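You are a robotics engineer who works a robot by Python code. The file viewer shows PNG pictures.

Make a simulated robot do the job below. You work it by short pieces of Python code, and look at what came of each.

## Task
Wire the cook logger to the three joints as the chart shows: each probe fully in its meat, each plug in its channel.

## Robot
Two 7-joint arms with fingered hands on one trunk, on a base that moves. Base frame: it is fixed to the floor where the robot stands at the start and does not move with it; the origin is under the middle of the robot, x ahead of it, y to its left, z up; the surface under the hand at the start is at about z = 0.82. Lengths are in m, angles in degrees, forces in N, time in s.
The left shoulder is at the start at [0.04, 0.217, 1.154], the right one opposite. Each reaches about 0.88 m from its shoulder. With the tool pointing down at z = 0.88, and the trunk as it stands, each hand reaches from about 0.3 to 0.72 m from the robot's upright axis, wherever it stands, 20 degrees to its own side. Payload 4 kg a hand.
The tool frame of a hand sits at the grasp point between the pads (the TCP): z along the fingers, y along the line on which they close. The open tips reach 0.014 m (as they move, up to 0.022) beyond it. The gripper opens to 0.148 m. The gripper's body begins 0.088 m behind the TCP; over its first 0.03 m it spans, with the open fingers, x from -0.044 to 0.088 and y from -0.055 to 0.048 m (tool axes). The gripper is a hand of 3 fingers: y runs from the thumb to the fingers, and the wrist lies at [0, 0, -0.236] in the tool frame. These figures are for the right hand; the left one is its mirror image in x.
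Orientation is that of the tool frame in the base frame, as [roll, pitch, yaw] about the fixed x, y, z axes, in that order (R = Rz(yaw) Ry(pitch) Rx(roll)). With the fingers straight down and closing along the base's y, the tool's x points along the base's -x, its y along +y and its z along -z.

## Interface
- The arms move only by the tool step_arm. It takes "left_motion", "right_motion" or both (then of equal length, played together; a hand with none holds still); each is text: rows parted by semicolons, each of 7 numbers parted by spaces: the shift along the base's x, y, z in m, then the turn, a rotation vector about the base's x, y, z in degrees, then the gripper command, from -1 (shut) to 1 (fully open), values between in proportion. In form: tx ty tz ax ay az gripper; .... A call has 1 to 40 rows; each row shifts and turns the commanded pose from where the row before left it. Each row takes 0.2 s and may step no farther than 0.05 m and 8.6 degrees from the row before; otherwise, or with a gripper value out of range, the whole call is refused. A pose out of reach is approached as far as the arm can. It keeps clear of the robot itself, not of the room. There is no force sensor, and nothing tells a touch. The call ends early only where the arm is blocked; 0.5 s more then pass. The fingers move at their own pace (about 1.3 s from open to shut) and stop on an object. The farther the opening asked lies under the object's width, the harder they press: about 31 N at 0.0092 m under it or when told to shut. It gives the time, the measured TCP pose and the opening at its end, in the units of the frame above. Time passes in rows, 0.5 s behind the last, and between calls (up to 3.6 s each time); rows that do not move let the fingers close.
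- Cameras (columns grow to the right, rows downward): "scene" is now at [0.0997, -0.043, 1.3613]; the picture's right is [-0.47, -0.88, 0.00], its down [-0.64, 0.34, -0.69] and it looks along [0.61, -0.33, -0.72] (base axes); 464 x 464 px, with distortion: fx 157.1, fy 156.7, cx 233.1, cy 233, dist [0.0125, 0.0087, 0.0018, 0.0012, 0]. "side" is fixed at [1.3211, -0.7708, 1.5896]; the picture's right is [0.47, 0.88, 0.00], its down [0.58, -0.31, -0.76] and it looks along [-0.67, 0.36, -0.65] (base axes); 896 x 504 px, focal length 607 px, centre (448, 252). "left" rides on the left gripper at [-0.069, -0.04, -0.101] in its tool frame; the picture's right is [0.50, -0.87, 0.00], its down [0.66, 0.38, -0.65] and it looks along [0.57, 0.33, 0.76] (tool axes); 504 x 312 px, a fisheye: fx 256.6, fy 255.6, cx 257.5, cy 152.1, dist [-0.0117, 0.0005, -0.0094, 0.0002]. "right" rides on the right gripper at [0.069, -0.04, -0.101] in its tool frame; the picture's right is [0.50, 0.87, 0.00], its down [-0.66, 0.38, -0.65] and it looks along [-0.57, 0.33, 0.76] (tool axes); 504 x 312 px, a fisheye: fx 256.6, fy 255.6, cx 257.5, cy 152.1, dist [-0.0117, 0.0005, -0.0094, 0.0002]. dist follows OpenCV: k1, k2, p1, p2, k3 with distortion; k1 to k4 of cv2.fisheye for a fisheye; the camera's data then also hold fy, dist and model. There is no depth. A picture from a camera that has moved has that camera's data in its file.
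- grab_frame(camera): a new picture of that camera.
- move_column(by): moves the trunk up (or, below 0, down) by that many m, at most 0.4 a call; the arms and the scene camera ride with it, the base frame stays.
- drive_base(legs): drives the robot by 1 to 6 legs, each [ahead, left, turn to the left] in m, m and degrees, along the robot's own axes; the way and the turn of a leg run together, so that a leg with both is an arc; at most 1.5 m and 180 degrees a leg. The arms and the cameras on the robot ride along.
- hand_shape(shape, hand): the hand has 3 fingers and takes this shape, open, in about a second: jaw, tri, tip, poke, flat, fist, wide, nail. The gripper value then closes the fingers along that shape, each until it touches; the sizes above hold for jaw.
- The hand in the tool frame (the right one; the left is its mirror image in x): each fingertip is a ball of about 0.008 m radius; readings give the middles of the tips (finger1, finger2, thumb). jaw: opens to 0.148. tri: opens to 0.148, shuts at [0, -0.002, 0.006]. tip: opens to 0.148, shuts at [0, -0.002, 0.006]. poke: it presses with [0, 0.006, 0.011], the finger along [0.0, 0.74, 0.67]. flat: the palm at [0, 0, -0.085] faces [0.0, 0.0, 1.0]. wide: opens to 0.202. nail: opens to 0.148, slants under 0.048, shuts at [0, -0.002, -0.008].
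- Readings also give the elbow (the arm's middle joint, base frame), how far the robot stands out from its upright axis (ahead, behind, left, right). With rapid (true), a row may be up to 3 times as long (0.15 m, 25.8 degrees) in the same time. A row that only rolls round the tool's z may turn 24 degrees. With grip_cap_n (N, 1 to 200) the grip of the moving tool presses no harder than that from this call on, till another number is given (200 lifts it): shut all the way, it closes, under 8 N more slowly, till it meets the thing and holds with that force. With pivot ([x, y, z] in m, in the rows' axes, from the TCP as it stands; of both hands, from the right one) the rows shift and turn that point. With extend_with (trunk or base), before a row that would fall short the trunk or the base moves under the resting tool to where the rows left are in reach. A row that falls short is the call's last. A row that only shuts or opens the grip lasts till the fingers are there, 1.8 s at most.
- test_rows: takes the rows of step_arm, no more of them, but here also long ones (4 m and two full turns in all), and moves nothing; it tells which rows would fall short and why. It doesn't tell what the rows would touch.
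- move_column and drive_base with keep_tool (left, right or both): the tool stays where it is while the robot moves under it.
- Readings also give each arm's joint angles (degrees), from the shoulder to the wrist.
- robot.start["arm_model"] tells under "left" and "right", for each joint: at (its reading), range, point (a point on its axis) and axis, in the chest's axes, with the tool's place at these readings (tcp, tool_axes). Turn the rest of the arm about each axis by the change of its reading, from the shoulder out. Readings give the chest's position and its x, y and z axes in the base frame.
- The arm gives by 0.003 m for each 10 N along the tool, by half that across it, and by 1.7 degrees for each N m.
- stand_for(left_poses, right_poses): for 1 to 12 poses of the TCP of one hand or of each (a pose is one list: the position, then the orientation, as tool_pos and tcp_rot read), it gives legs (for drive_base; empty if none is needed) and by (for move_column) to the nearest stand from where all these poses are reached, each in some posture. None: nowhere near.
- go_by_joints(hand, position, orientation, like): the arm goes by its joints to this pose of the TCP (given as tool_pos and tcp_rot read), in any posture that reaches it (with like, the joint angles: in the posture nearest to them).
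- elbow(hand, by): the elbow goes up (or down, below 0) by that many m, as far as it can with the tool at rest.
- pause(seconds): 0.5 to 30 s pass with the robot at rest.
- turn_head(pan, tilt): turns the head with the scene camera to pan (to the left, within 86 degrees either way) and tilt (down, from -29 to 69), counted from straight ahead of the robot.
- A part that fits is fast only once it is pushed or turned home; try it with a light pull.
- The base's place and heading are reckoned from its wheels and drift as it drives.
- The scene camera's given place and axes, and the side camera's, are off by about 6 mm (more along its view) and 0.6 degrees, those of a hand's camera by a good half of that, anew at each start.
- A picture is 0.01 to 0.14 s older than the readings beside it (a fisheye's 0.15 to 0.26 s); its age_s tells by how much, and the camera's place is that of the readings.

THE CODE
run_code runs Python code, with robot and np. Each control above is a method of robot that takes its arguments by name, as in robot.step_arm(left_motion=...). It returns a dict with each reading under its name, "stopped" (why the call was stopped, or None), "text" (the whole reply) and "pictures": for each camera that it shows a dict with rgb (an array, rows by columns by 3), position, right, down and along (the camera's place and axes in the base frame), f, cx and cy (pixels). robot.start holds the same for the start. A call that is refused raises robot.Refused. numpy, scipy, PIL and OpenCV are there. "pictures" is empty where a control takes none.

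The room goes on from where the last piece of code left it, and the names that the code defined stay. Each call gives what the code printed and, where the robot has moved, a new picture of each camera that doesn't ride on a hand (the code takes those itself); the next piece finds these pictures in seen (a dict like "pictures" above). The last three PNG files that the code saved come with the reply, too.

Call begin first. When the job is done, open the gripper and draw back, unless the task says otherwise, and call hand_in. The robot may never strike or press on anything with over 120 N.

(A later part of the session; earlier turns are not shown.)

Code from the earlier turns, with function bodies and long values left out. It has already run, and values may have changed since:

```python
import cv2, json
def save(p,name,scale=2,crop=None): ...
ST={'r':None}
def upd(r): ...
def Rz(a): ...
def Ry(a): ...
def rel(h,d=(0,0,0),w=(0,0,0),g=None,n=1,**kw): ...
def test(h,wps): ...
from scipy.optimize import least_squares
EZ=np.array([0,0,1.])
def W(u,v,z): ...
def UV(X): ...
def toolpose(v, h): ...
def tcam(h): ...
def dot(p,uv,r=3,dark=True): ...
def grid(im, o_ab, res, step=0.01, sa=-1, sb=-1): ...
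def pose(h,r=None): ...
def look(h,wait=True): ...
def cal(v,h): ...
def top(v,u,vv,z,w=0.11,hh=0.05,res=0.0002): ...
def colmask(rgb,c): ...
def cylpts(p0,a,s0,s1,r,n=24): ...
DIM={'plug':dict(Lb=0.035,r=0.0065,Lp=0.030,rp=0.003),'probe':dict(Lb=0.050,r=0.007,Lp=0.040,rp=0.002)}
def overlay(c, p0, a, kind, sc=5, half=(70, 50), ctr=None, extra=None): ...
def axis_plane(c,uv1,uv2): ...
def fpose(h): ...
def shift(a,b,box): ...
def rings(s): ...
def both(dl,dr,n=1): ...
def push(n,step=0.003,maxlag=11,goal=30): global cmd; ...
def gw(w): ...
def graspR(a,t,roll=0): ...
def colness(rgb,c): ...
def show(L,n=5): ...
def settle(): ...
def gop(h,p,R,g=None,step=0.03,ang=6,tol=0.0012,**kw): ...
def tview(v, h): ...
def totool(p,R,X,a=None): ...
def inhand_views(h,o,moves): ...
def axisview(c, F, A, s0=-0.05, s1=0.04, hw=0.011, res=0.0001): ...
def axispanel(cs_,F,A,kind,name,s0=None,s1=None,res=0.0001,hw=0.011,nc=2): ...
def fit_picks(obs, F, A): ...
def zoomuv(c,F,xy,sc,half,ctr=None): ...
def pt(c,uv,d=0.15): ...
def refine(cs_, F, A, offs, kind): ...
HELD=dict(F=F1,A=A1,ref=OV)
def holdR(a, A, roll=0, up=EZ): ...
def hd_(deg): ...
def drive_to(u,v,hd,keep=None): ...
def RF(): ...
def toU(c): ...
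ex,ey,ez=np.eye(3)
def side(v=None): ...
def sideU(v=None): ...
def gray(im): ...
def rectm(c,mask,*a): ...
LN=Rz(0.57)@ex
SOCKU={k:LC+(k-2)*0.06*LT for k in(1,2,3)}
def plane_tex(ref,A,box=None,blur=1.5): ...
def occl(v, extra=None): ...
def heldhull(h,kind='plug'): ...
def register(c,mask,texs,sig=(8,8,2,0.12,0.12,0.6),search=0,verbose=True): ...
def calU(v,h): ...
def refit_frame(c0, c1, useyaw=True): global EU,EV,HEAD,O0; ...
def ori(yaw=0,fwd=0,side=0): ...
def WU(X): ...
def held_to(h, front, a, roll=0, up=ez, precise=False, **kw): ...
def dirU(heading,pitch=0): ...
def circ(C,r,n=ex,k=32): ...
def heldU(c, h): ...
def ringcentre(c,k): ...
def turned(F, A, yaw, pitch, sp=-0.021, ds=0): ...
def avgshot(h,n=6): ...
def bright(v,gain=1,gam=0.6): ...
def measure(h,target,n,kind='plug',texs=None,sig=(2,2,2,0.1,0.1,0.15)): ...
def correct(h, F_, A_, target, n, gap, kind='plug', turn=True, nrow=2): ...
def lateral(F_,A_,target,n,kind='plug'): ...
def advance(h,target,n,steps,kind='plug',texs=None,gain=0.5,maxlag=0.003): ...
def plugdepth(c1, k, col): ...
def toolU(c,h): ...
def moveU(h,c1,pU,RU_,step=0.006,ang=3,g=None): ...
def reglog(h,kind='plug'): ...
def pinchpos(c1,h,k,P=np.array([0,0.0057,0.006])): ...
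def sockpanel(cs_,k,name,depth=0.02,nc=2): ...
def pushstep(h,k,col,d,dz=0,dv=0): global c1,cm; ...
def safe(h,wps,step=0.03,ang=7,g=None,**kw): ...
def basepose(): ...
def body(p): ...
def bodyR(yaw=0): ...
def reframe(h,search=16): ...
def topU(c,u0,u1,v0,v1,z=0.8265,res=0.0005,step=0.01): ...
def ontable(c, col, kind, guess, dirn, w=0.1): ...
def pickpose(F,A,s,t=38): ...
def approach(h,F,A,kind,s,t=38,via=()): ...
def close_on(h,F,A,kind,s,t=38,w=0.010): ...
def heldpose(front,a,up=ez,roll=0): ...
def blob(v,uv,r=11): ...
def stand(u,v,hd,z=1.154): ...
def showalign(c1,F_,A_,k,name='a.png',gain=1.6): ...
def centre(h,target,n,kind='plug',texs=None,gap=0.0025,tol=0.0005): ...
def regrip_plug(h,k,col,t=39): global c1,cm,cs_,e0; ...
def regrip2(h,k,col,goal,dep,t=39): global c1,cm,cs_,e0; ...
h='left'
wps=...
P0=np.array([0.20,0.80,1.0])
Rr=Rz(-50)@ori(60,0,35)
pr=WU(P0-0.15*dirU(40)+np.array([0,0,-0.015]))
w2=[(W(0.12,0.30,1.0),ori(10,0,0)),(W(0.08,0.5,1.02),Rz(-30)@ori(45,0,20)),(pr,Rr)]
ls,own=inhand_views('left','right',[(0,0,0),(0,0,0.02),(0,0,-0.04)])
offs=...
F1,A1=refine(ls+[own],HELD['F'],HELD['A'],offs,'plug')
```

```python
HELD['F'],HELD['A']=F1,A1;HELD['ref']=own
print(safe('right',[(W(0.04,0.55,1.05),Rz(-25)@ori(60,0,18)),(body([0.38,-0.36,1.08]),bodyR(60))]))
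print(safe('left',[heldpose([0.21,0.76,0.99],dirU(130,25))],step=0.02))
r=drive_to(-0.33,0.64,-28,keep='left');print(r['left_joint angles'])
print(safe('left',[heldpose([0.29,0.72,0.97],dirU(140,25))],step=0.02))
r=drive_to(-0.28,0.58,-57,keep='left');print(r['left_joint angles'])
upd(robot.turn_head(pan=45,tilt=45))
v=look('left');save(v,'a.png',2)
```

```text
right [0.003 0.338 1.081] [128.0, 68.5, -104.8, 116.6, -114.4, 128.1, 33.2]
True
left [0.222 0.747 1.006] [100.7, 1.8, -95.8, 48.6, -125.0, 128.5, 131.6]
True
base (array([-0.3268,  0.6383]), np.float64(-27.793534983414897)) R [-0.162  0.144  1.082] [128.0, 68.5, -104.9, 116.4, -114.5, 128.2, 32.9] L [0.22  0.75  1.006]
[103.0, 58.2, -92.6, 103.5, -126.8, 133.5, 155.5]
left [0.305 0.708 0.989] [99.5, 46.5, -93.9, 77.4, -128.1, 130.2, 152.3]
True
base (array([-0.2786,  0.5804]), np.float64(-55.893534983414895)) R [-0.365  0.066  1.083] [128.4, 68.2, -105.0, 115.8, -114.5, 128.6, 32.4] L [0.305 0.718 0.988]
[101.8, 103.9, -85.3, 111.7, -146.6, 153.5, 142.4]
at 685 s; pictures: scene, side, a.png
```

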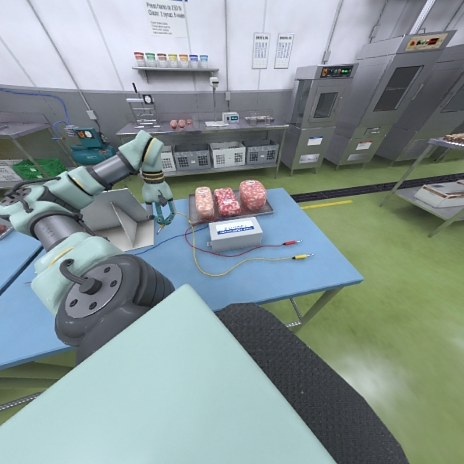

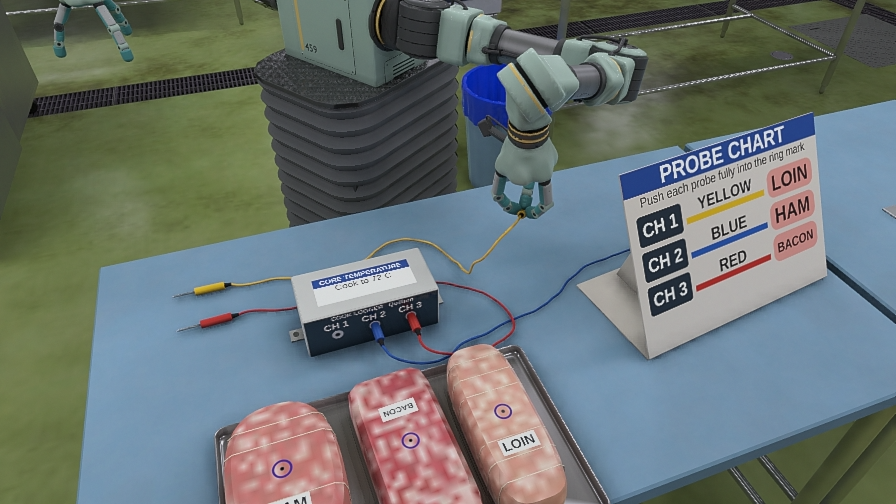

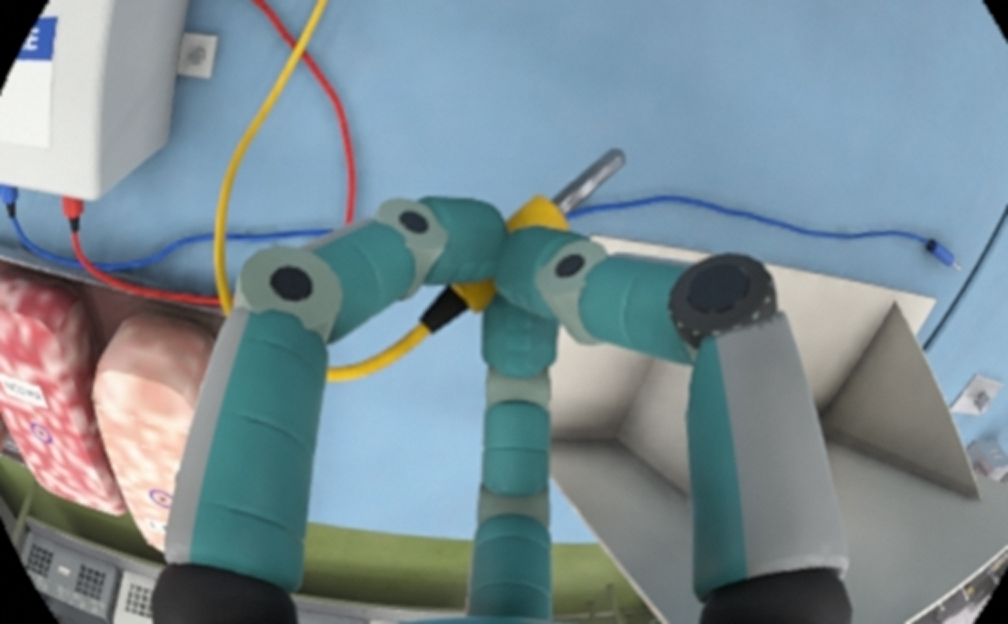

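```python
print(ST['r']['left_elbow'],UV(ST['r']['left_elbow']))
wps=[heldpose([0.36,0.70,0.95],dirU(150,22)),heldpose([0.43,0.69,0.93],dirU(165,20)),heldpose([0.43,0.67,0.895],dirU(175,18))]
print(safe('left',wps,step=0.015));print(UV(ST['r']['left_elbow']))
v=look('left');save(v,'a.png',2)
```

```text
[0.5929, -0.0581, 1.143] [0.189  0.9235 1.143 ]
left [0.45  0.669 0.912] [87.8, 80.5, -90.9, 59.2, -126.0, 127.3, 165.2]
True
[0.2679 0.7966 1.1508]
at 691 s; pictures: scene, side, a.png
```

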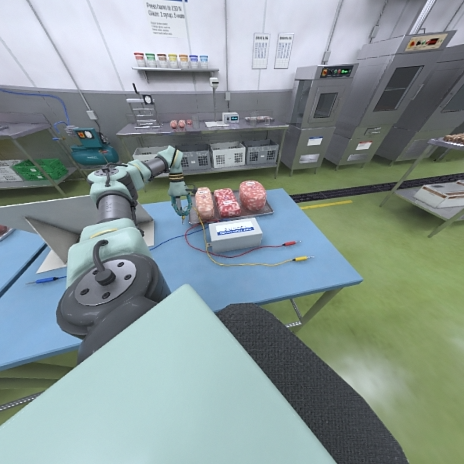

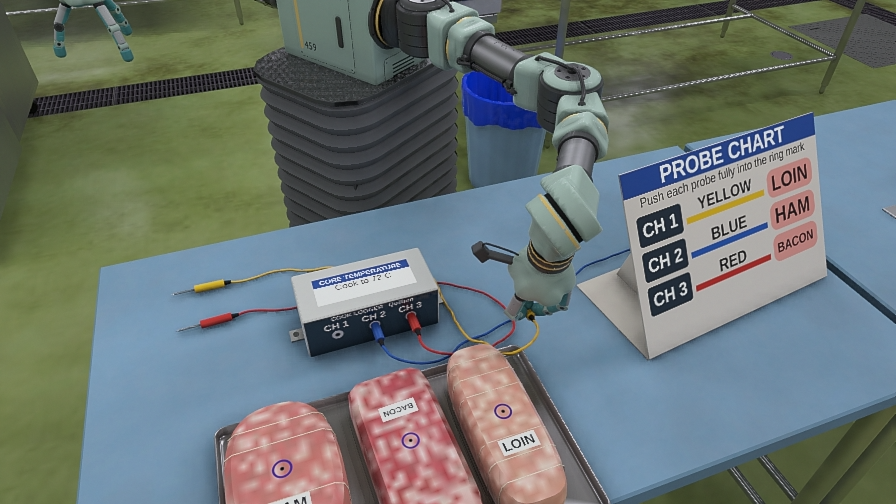

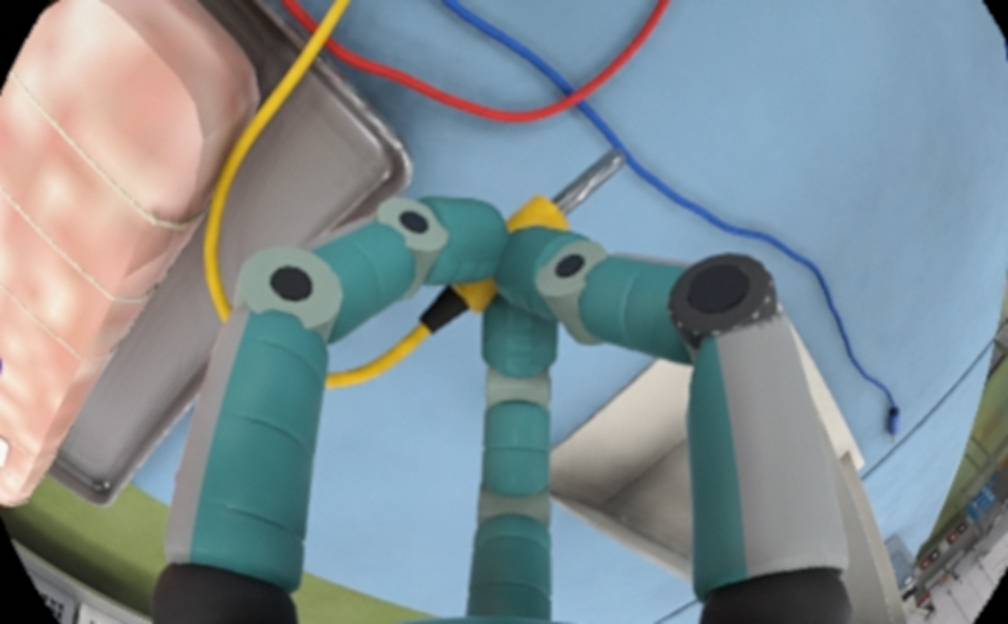

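```python
print(safe('left',[heldpose([0.41,0.66,0.94],dirU(175,18))],step=0.015))
r=drive_to(-0.278,0.47,-57)
v=look('left');save(v,'a.png',2)
```

```text
left [0.429 0.659 0.957] [94.8, 83.0, -90.1, 67.0, -133.8, 138.2, 165.0]
True
base (array([-0.2743,  0.4647]), np.float64(-56.9935349834149)) R [-0.374 -0.046  1.082] [127.9, 68.6, -104.9, 116.5, -114.6, 128.0, 33.1] L [0.432 0.534 0.957]
at 695 s; pictures: scene, side, a.png
```

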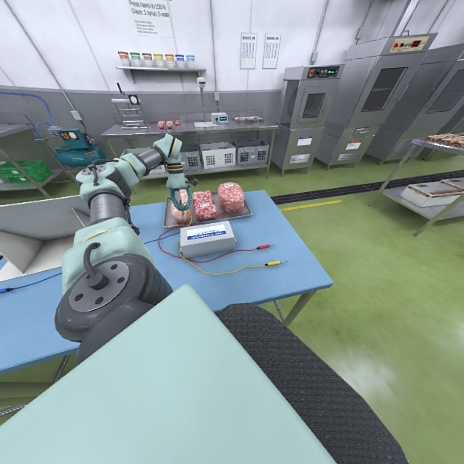

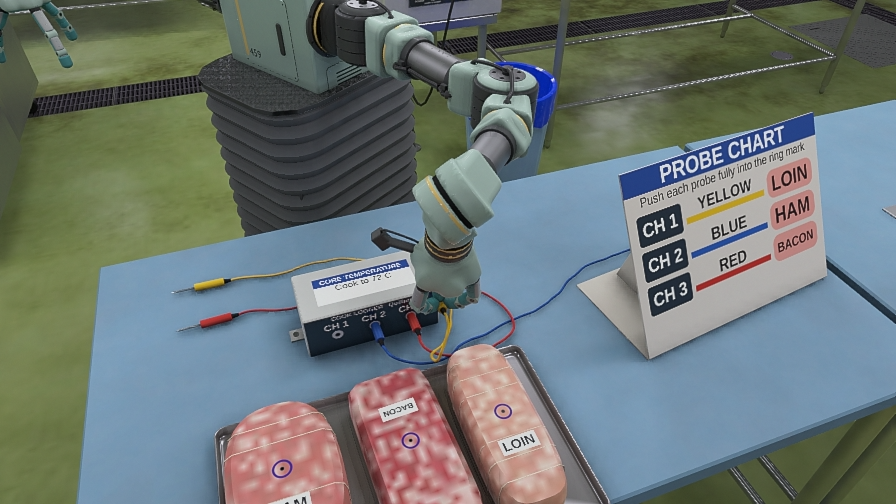

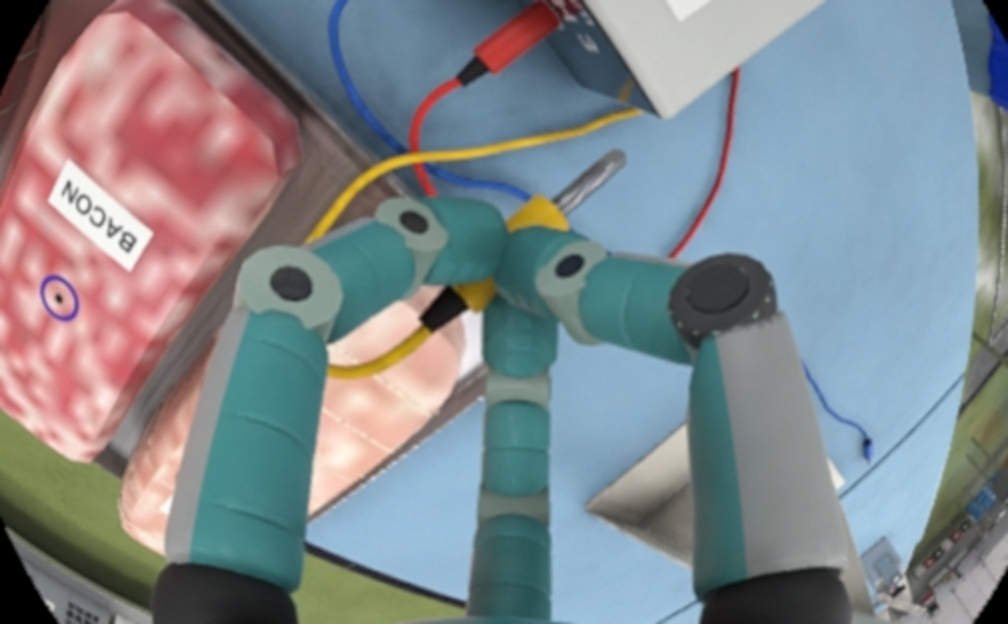

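```python
r=drive_to(-0.274,0.38,-57)
v=look('left');save(v,'b.png',1.5);s=sideU();save(s,'c.png',3,(250,220,560,400))
r=drive_to(-0.272,0.305,-57)
v=look('left');save(v,'a.png',2)
```

```text
base (array([-0.2779,  0.384 ]), np.float64(-56.793534983414894)) R [-0.373 -0.131  1.082] [127.8, 68.5, -105.0, 116.3, -114.6, 127.9, 33.0] L [0.432 0.449 0.957]
base (array([-0.2702,  0.2987]), np.float64(-57.1935349834149)) R [-0.37  -0.211  1.083] [127.8, 68.5, -105.0, 116.3, -114.6, 127.9, 33.0] L [0.439 0.364 0.957]
at 700 s; pictures: scene, side, b.png, c.png, a.png
```

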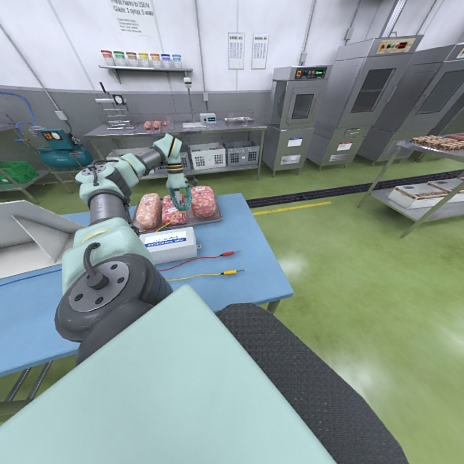

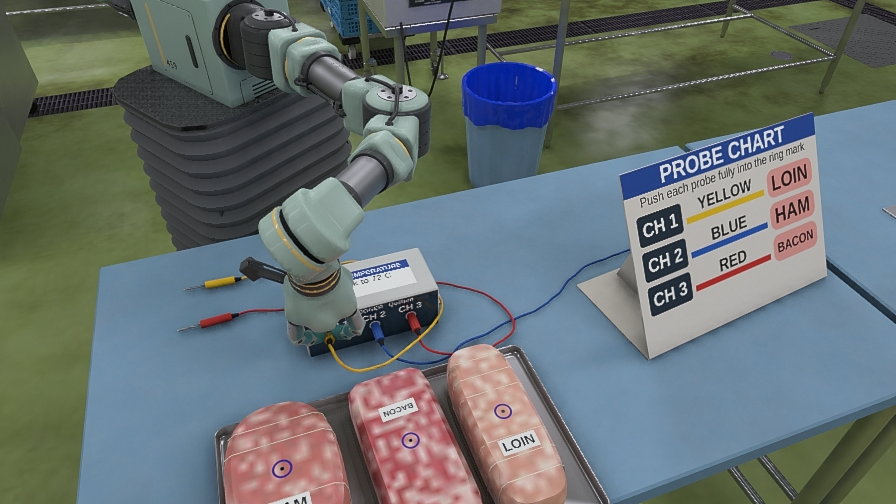

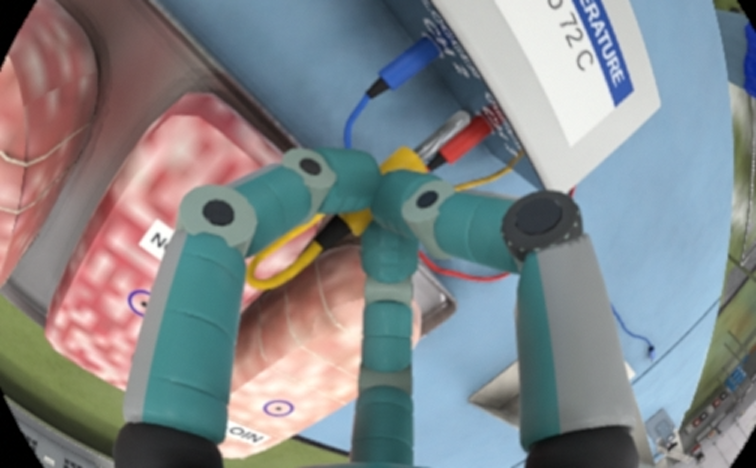

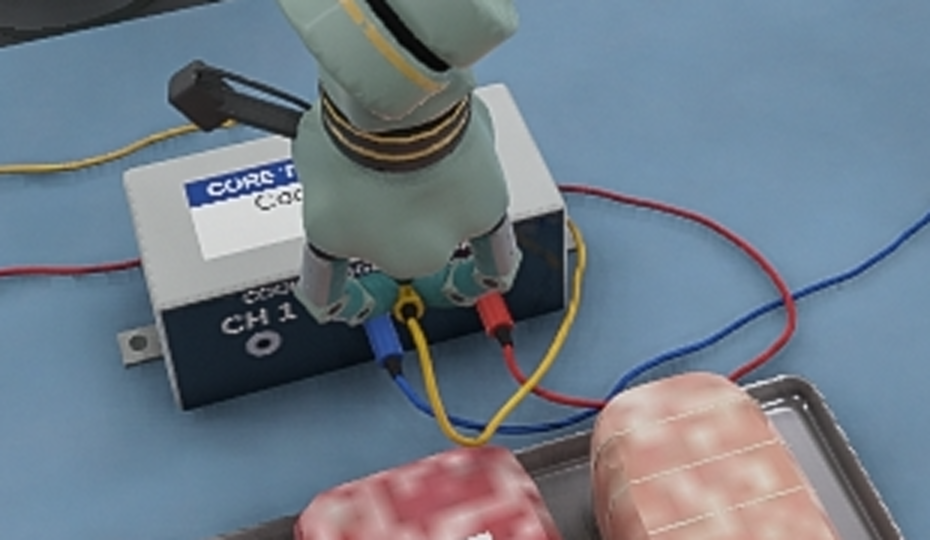

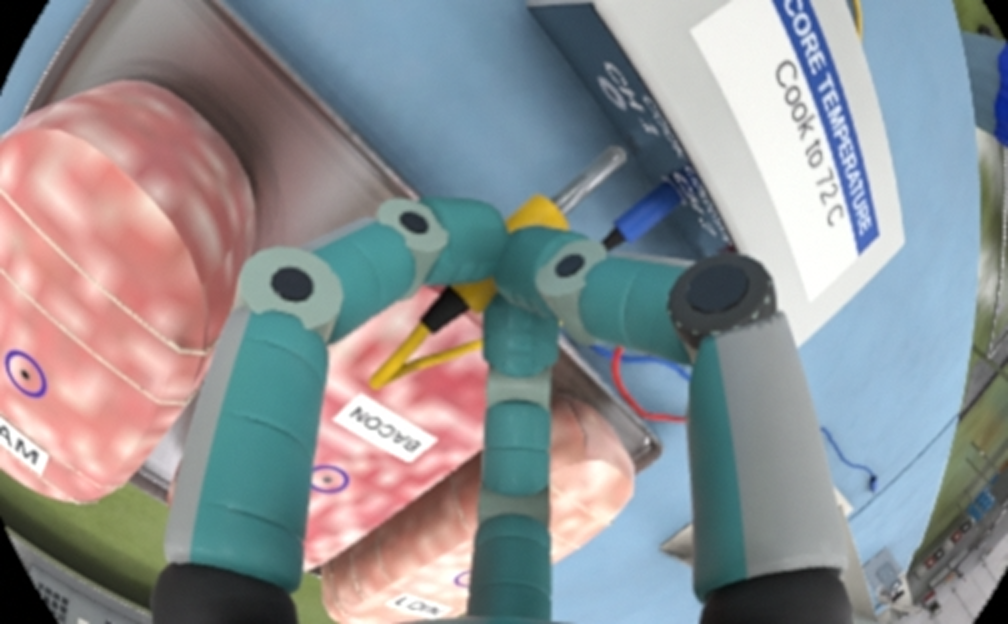

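```python
v=reframe('left');print(basepose(),UV(ST['r']['left_tool_pos']))
axispanel([tview(v,'left')],HELD['F'],HELD['A'],'plug','b.png',nc=1,hw=0.016)
wps=[heldpose(SOCKU[1]+0.042*LN+0.05*ez,Ry(0)@dirU(180,10)),heldpose(SOCKU[1]+0.040*LN+0.02*ez,dirU(180,3)),heldpose(SOCKU[1]+0.038*LN,-LN)]
print(test('left',wps+[heldpose(SOCKU[1]+0.0*LN,-LN)]))
```

```text
reg [-7.23 -6.54 -1.35 -0.03 -0.04 -0.99] ncc 0.980 [7713]
frame [ 0.2939 -0.9501  0.    ] -6.721218685116558
(array([-0.2773,  0.304 ]), np.float64(-58.17878131488345)) [0.433  0.3583 0.9565]
every row is in reach
left fingertips at the last pose, as now bent (base frame): [[0.717, -0.632, 0.866], [0.719, -0.61, 0.866], [0.713, -0.621, 0.873]]
at 700 s; pictures: scene, side, b.png
```

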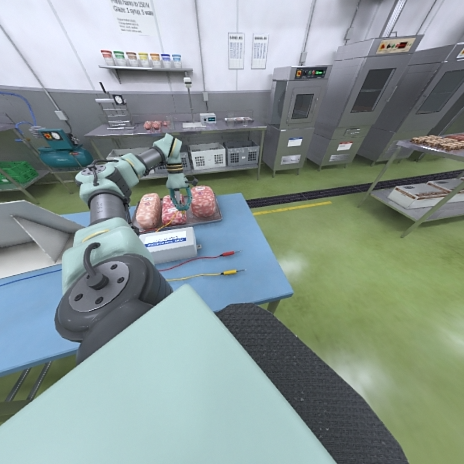

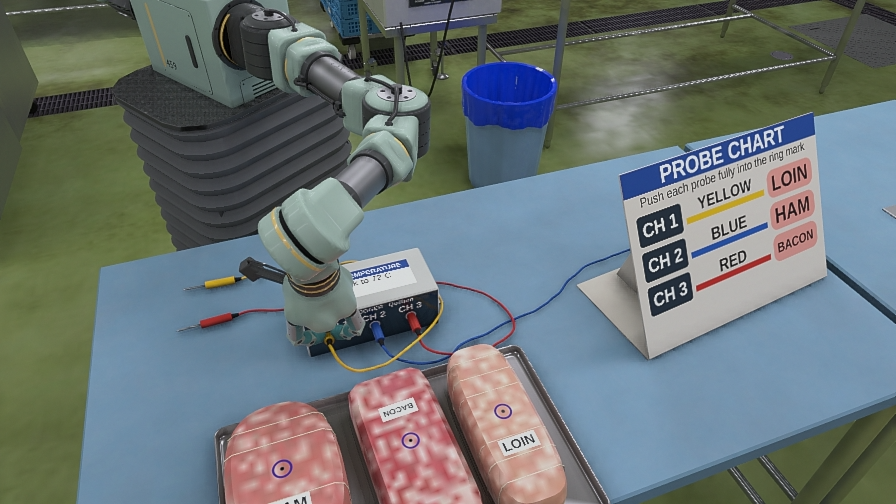

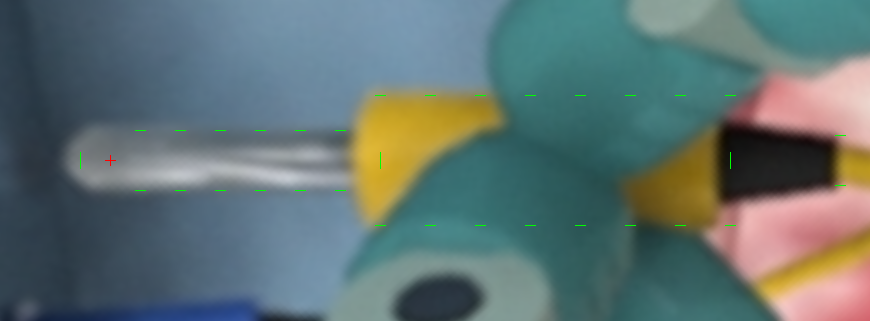

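```python
print(safe('left',wps[:2],step=0.012,ang=4))
held_to('left',SOCKU[1]+0.038*LN,-LN,precise=True,step=0.008)
c1,F_,A_,v=measure('left',SOCKU[1],LN)
showalign(c1,F_,A_,1)
axispanel([tview(bright(v,1.5,0.9),'left')],HELD['F'],HELD['A'],'plug','b.png',nc=1,hw=0.016)
```

```text
left [0.423 0.377 0.893] [82.3, 76.5, -94.5, 45.4, -121.3, 138.7, 155.0]
True
left uvz [421.6 377.1 870.9] err [0.1 0.2 0.9] ang 0.38 w 0.0137 j [78.3, 71.7, -96.7, 35.8, -119.2, 140.3, 148.7]
reg [ 0.73 -0.58 -1.2  -0.11  0.12 -0.07] ncc 0.684 [8029, 14362]
tip gap 8.7 off [ 0.   -0.41 -0.39] tilt [-0.    0.06  0.02]
at 705 s; pictures: scene, side, a.png, b.png
```

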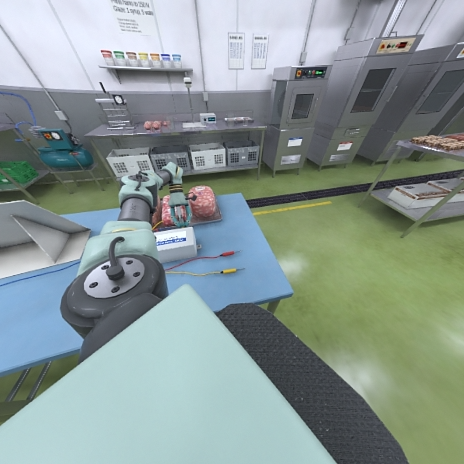

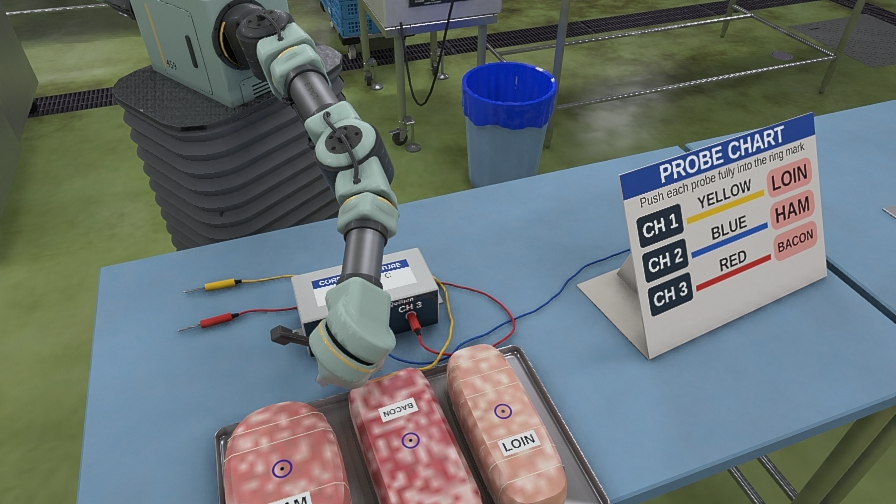

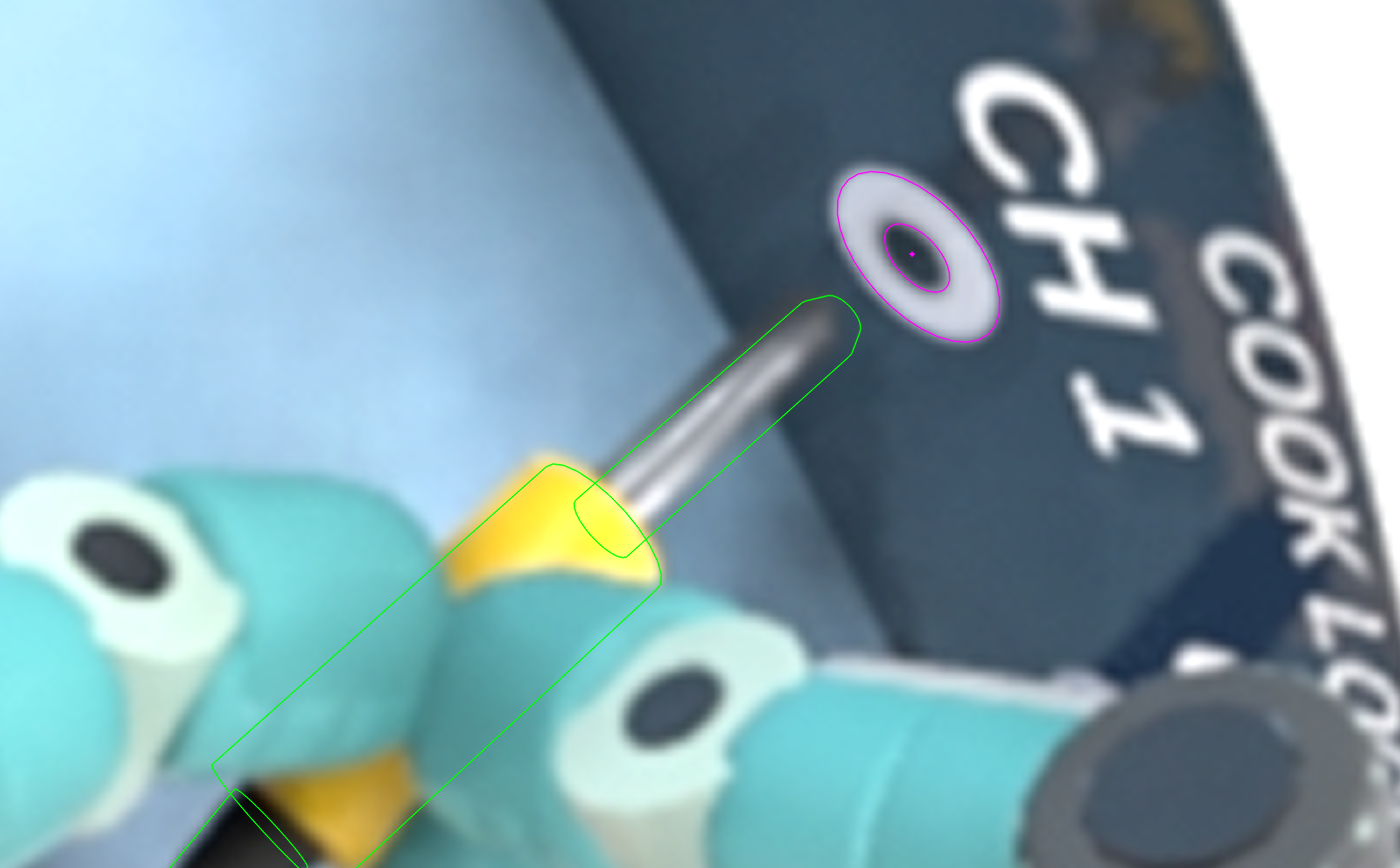

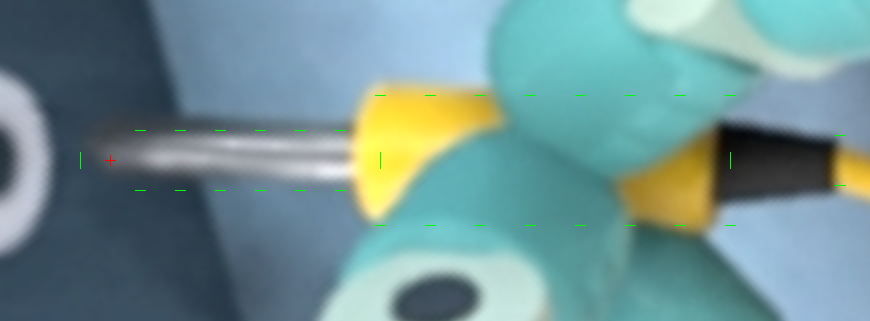

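```python
HELD['F'],HELD['A']=turned(HELD['F'],HELD['A'],-1.2,-0.5,ds=0.0005)
c1,F_,A_,v=measure('left',SOCKU[1],LN)
correct('left',F_,A_,SOCKU[1]+0.0003*ez,LN,0.004)
c1,F_,A_,v=centre('left',SOCKU[1]+0.0003*ez,LN,gap=0.002)
showalign(c1,F_,A_,1)
axispanel([tview(bright(v,1.5,0.9),'left')],HELD['F'],HELD['A'],'plug','b.png',nc=1,hw=0.016)
```

```text
reg [ 0.75 -0.59 -1.17 -0.11  0.11 -0.07] ncc 0.685 [8029, 14309]
tip gap 8.2 off [ 0.01 -1.51 -0.82] tilt [ 0.01 -1.13 -0.49]
reg [ 0.4  -0.35 -1.72 -0.09  0.08  0.  ] ncc 0.695 [7955, 13810]
tip gap 3.7 off [-0.    0.38 -0.31] tilt [ 0.   -0.1   0.18]
at 708 s; pictures: scene, side, a.png, b.png
```

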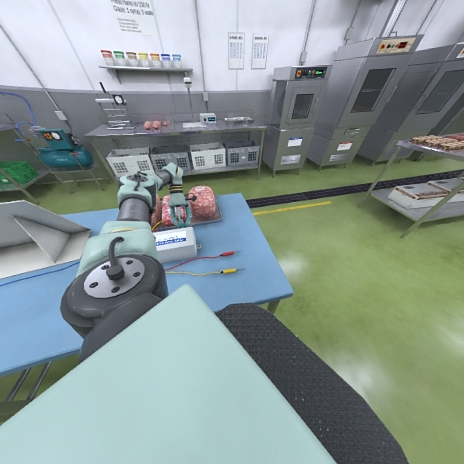

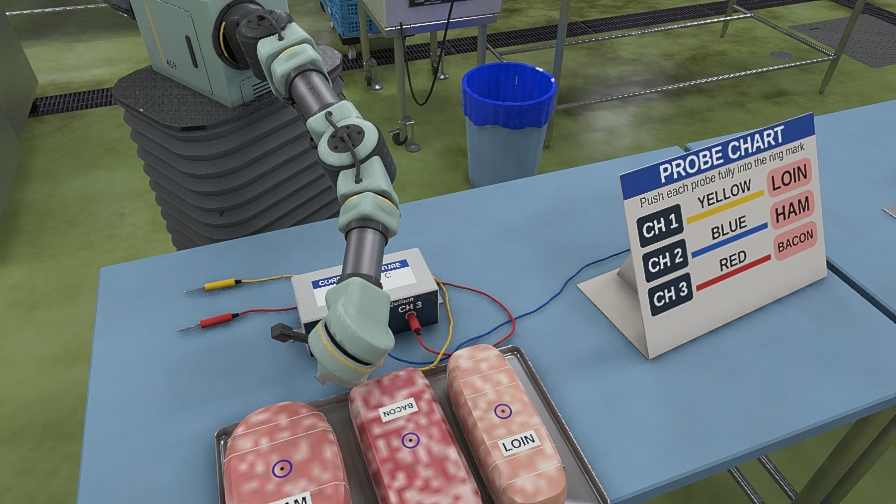

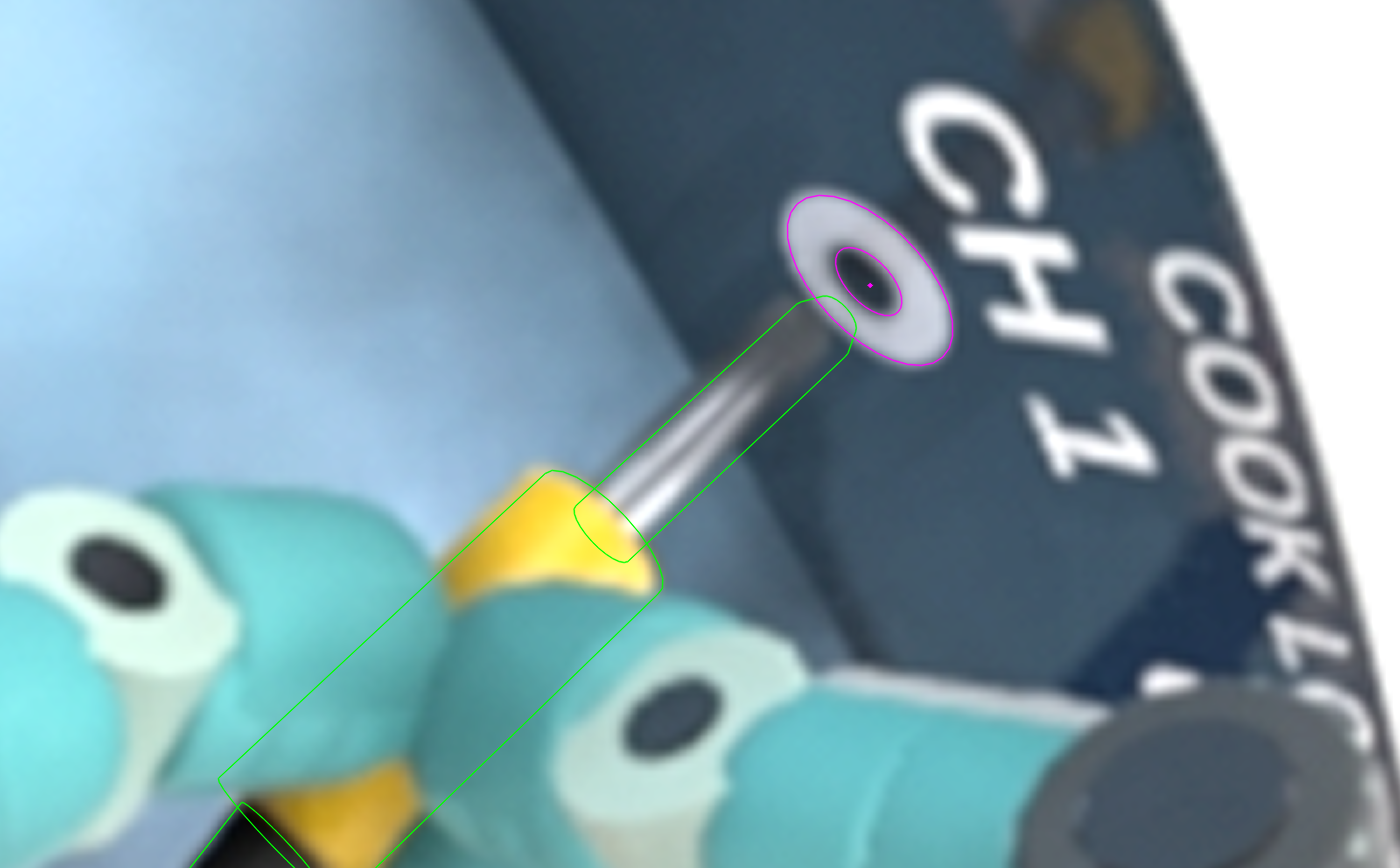

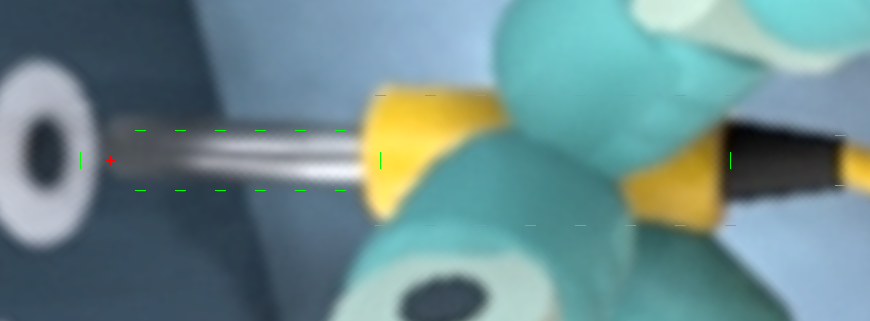

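```python
v=avgshot('left',10);t=tview(v,'left')
q=dict(t);f=t['rgb'].astype(float);q['rgb']=np.clip((f-25)*4,0,255).astype(np.uint8)
q2=dict(t);hs=cv2.cvtColor(t['rgb'],cv2.COLOR_RGB2LAB);q2['rgb']=np.repeat(np.clip((hs[...,2].astype(float)-115)*12,0,255).astype(np.uint8)[...,None],3,-1)
axispanel([HELD['ref'],t,q,q2],F1,A1,'plug','b.png',nc=1,hw=0.011,res=0.00008)
```

```text
at 708 s; pictures: b.png
```

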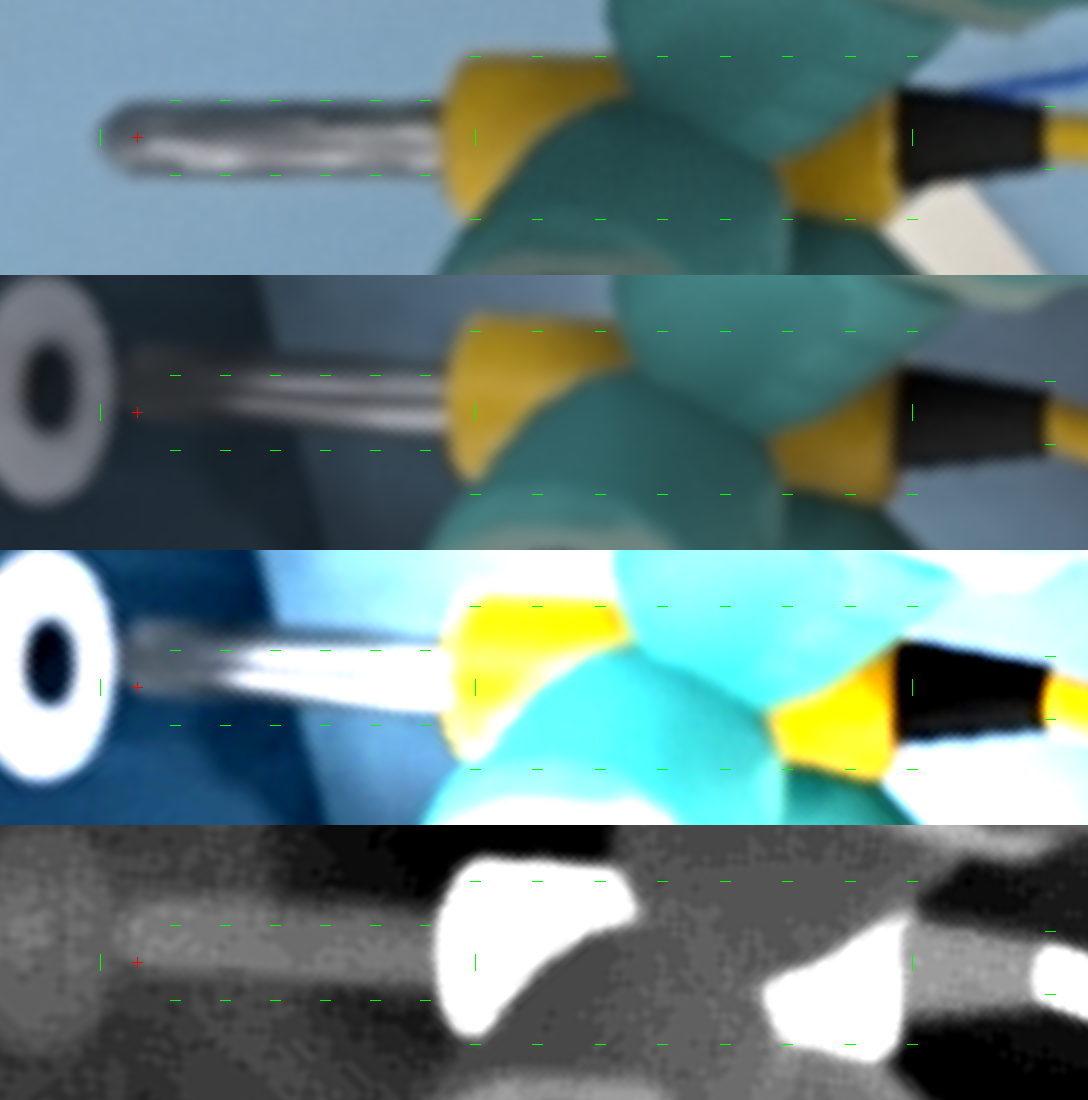

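```python
def panelpos(c,F,A,X):
    d=F-c['position'];e=np.cross(d,A);e/=np.linalg.norm(e);n=np.cross(e,A);r=X-c['position'];Y=c['position']+r*((F-c['position'])@n)/(r@n);return np.array([(Y-F)@A,(Y-F)@e])*1000
def crept(c,F,A,obs,sp=-0.026):
    # obs: (s, axial shift or None, sideways shift) in mm against the reference panel
    def get(x): 
        F_,A_=turned(F,A,x[0],x[1],sp=sp,ds=x[2]/1000);sx=np.cross(A,[0,0,-1.]);sx*=np.sign(sx[0])/np.linalg.norm(sx);up=np.cross(sx,A);up*=np.sign(-up[2]);return F_+(x[3]*sx+x[4]*up)/1000,A_
    def f(x):
        F_,A_=get(x);r=[]
        for s,ax,t in obs:
            q=panelpos(c,F,A,F_+A_*s);r.append((q[1]-t)/0.15)
            if ax is not None: r.append((q[0]-s*1000-ax)/0.3)
        return np.r_[r,x[0]/3,x[1]/3,x[2]/1,x[3]/0.3,x[4]/0.4]
    o=least_squares(f,np.zeros(5));print('yaw,pitch,ds,dx,dup',o.x.round(2),o.fun.round(1));return get(o.x)
F2,A2=crept(t,F1,A1,[(0.029,-1.6,-2.55),(0.001,-0.25,-1.3),(-0.035,0.15,0.2),(-0.046,-0.2,0.9)]);print(F2,A2)
```

```text
yaw,pitch,ds,dx,dup [-0.99 -3.47 -0.02 -0.09 -0.04] [ 0.   0.4 -0.1 -0.8  0.8 -0.4 -0.5  0.8 -0.3 -1.2 -0.  -0.3 -0.1]
[-0.0014 -0.0129  0.0231] [-0.0071 -0.7851  0.6194]
at 708 s; pictures: none, as the robot has not moved
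```

```python
HELD['F'],HELD['A']=F2,A2
c1,F_,A_,v=measure('left',SOCKU[1],LN)
correct('left',F_,A_,SOCKU[1]+0.0003*ez,LN,0.003)
c1,F_,A_,v=centre('left',SOCKU[1]+0.0003*ez,LN,gap=0.0015)
def pinpanel(v,h,name='b.png',kind='plug'):
    t=tview(v,h);q=dict(t);f=t['rgb'].astype(float);q['rgb']=np.clip((f-25)*3,0,255).astype(np.uint8)
    q2=dict(t);hs=cv2.cvtColor(t['rgb'],cv2.COLOR_RGB2LAB);q2['rgb']=np.repeat(np.clip((hs[...,2].astype(float)-115)*12,0,255).astype(np.uint8)[...,None],3,-1)
    axispanel([t,q,q2],HELD['F'],HELD['A'],kind,name,nc=1,hw=0.011,res=0.00008,s1=DIM[kind]['Lp']+0.012)
pinpanel(avgshot('left',8),'left');print(ST['r']['left_joint angles'])
```

```text
reg [ 0.39 -0.35 -1.75 -0.09  0.09 -0.  ] ncc 0.696 [7955, 13934]
tip gap 4.2 off [-0.    0.4  -3.02] tilt [-0.    0.12 -2.79]
reg [ 0.76  0.12 -0.44 -0.13  0.05  0.06] ncc 0.721 [7957, 13239]
tip gap 4.0 off [-0.    0.06 -0.01] tilt [-0.    0.   -0.22]
[78.8, 68.0, -102.2, 28.2, -120.9, 147.2, 137.9]
at 709 s; pictures: scene, side, b.png
```

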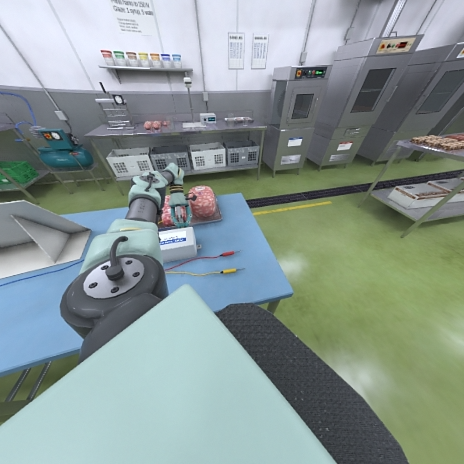

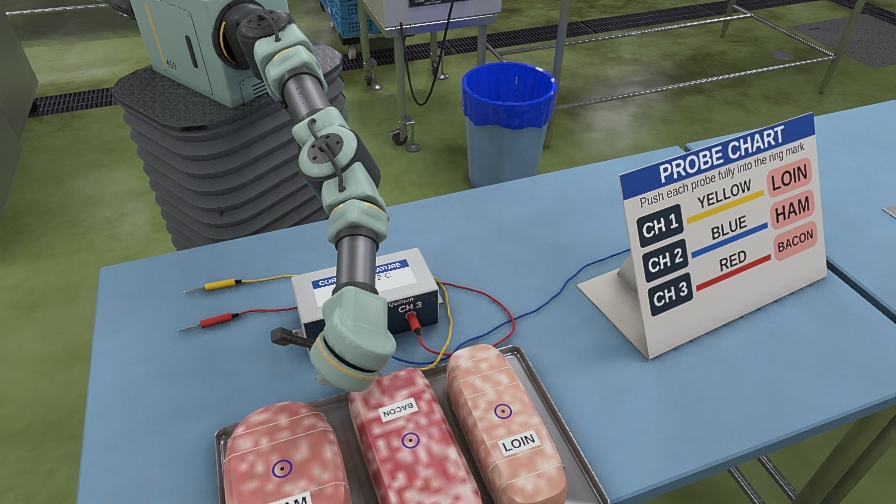

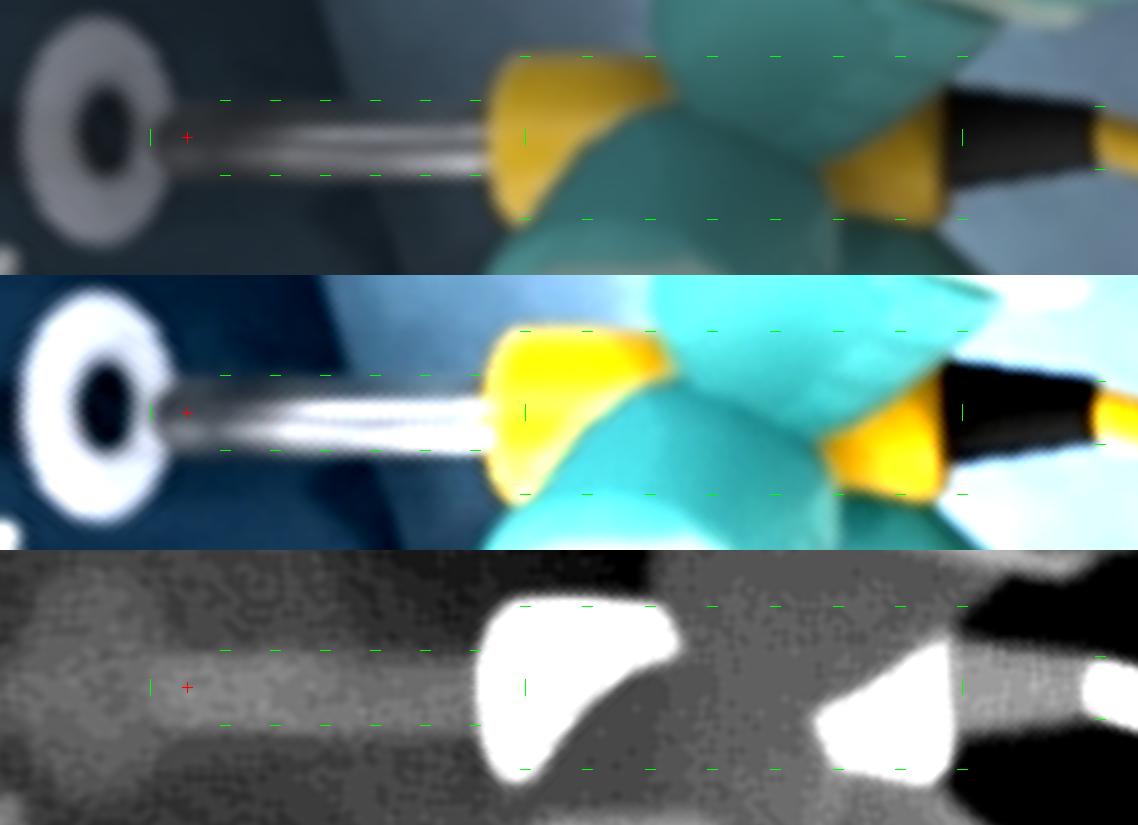

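```python
T1=SOCKU[1]+np.array([0,-0.0005,0.0001])
rel('left',RF()@np.array([-0.002,-0.0006,0]),n=2);settle()
c1,F_,A_,out=advance('left',T1,LN,[.004,.004,.005,.005])
axispanel([tview(bright(x,1.5,0.9),'left') for x in out],HELD['F'],HELD['A'],'plug','b.png',nc=2,hw=0.013)
```

```text
reg [ 0.85 -0.09 -1.29 -0.1   0.02  0.08] ncc 0.709 [8002, 12796]
tip gap 1.6 off [-0.    0.08  0.28] tilt [-0.    0.02 -0.14]
reg [ 0.05  0.61 -1.68 -0.14  0.19  0.03] ncc 0.699 [8034, 11783]
tip gap -2.4 off [-0.    0.39 -0.15] tilt [-0.    0.03  0.05]
   asked 4.0 moved 4.0 [[-0.0113, 0.0021, 0.004], [0.0115, 0.0021, 0.0039], [0.0, -0.0063, 0.001]]
reg [ 0.46  0.25 -1.07 -0.11  0.06  0.11] ncc 0.673 [8083, 10662]
tip gap -6.4 off [ 0.  -0.  -0.1] tilt [ 0.   -0.04 -0.08]
   asked 4.0 moved 3.9 [[-0.0113, 0.0021, 0.004], [0.0115, 0.0021, 0.0039], [0.0, -0.0063, 0.001]]
reg [ 1.13  0.52 -1.23 -0.12  0.11  0.08] ncc 0.695 [8099, 9534]
tip gap -11.0 off [-0.01  1.17 -0.36] tilt [ 0.   -0.03 -0.18]
   asked 5.0 moved 4.6 [[-0.0113, 0.0021, 0.004], [0.0115, 0.0021, 0.0039], [0.0, -0.0063, 0.001]]
reg [ 0.64  0.9  -1.07 -0.08  0.1   0.1 ] ncc 0.731 [8185, 8053]
tip gap -15.8 off [-0.    0.03 -0.7 ] tilt [ 0.   -0.   -0.18]
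   asked 5.0 moved 4.9 [[-0.0113, 0.0021, 0.004], [0.0111, 0.0028, 0.0035], [0.0, -0.0063, 0.001]]
at 716 s; pictures: scene, side, b.png
```

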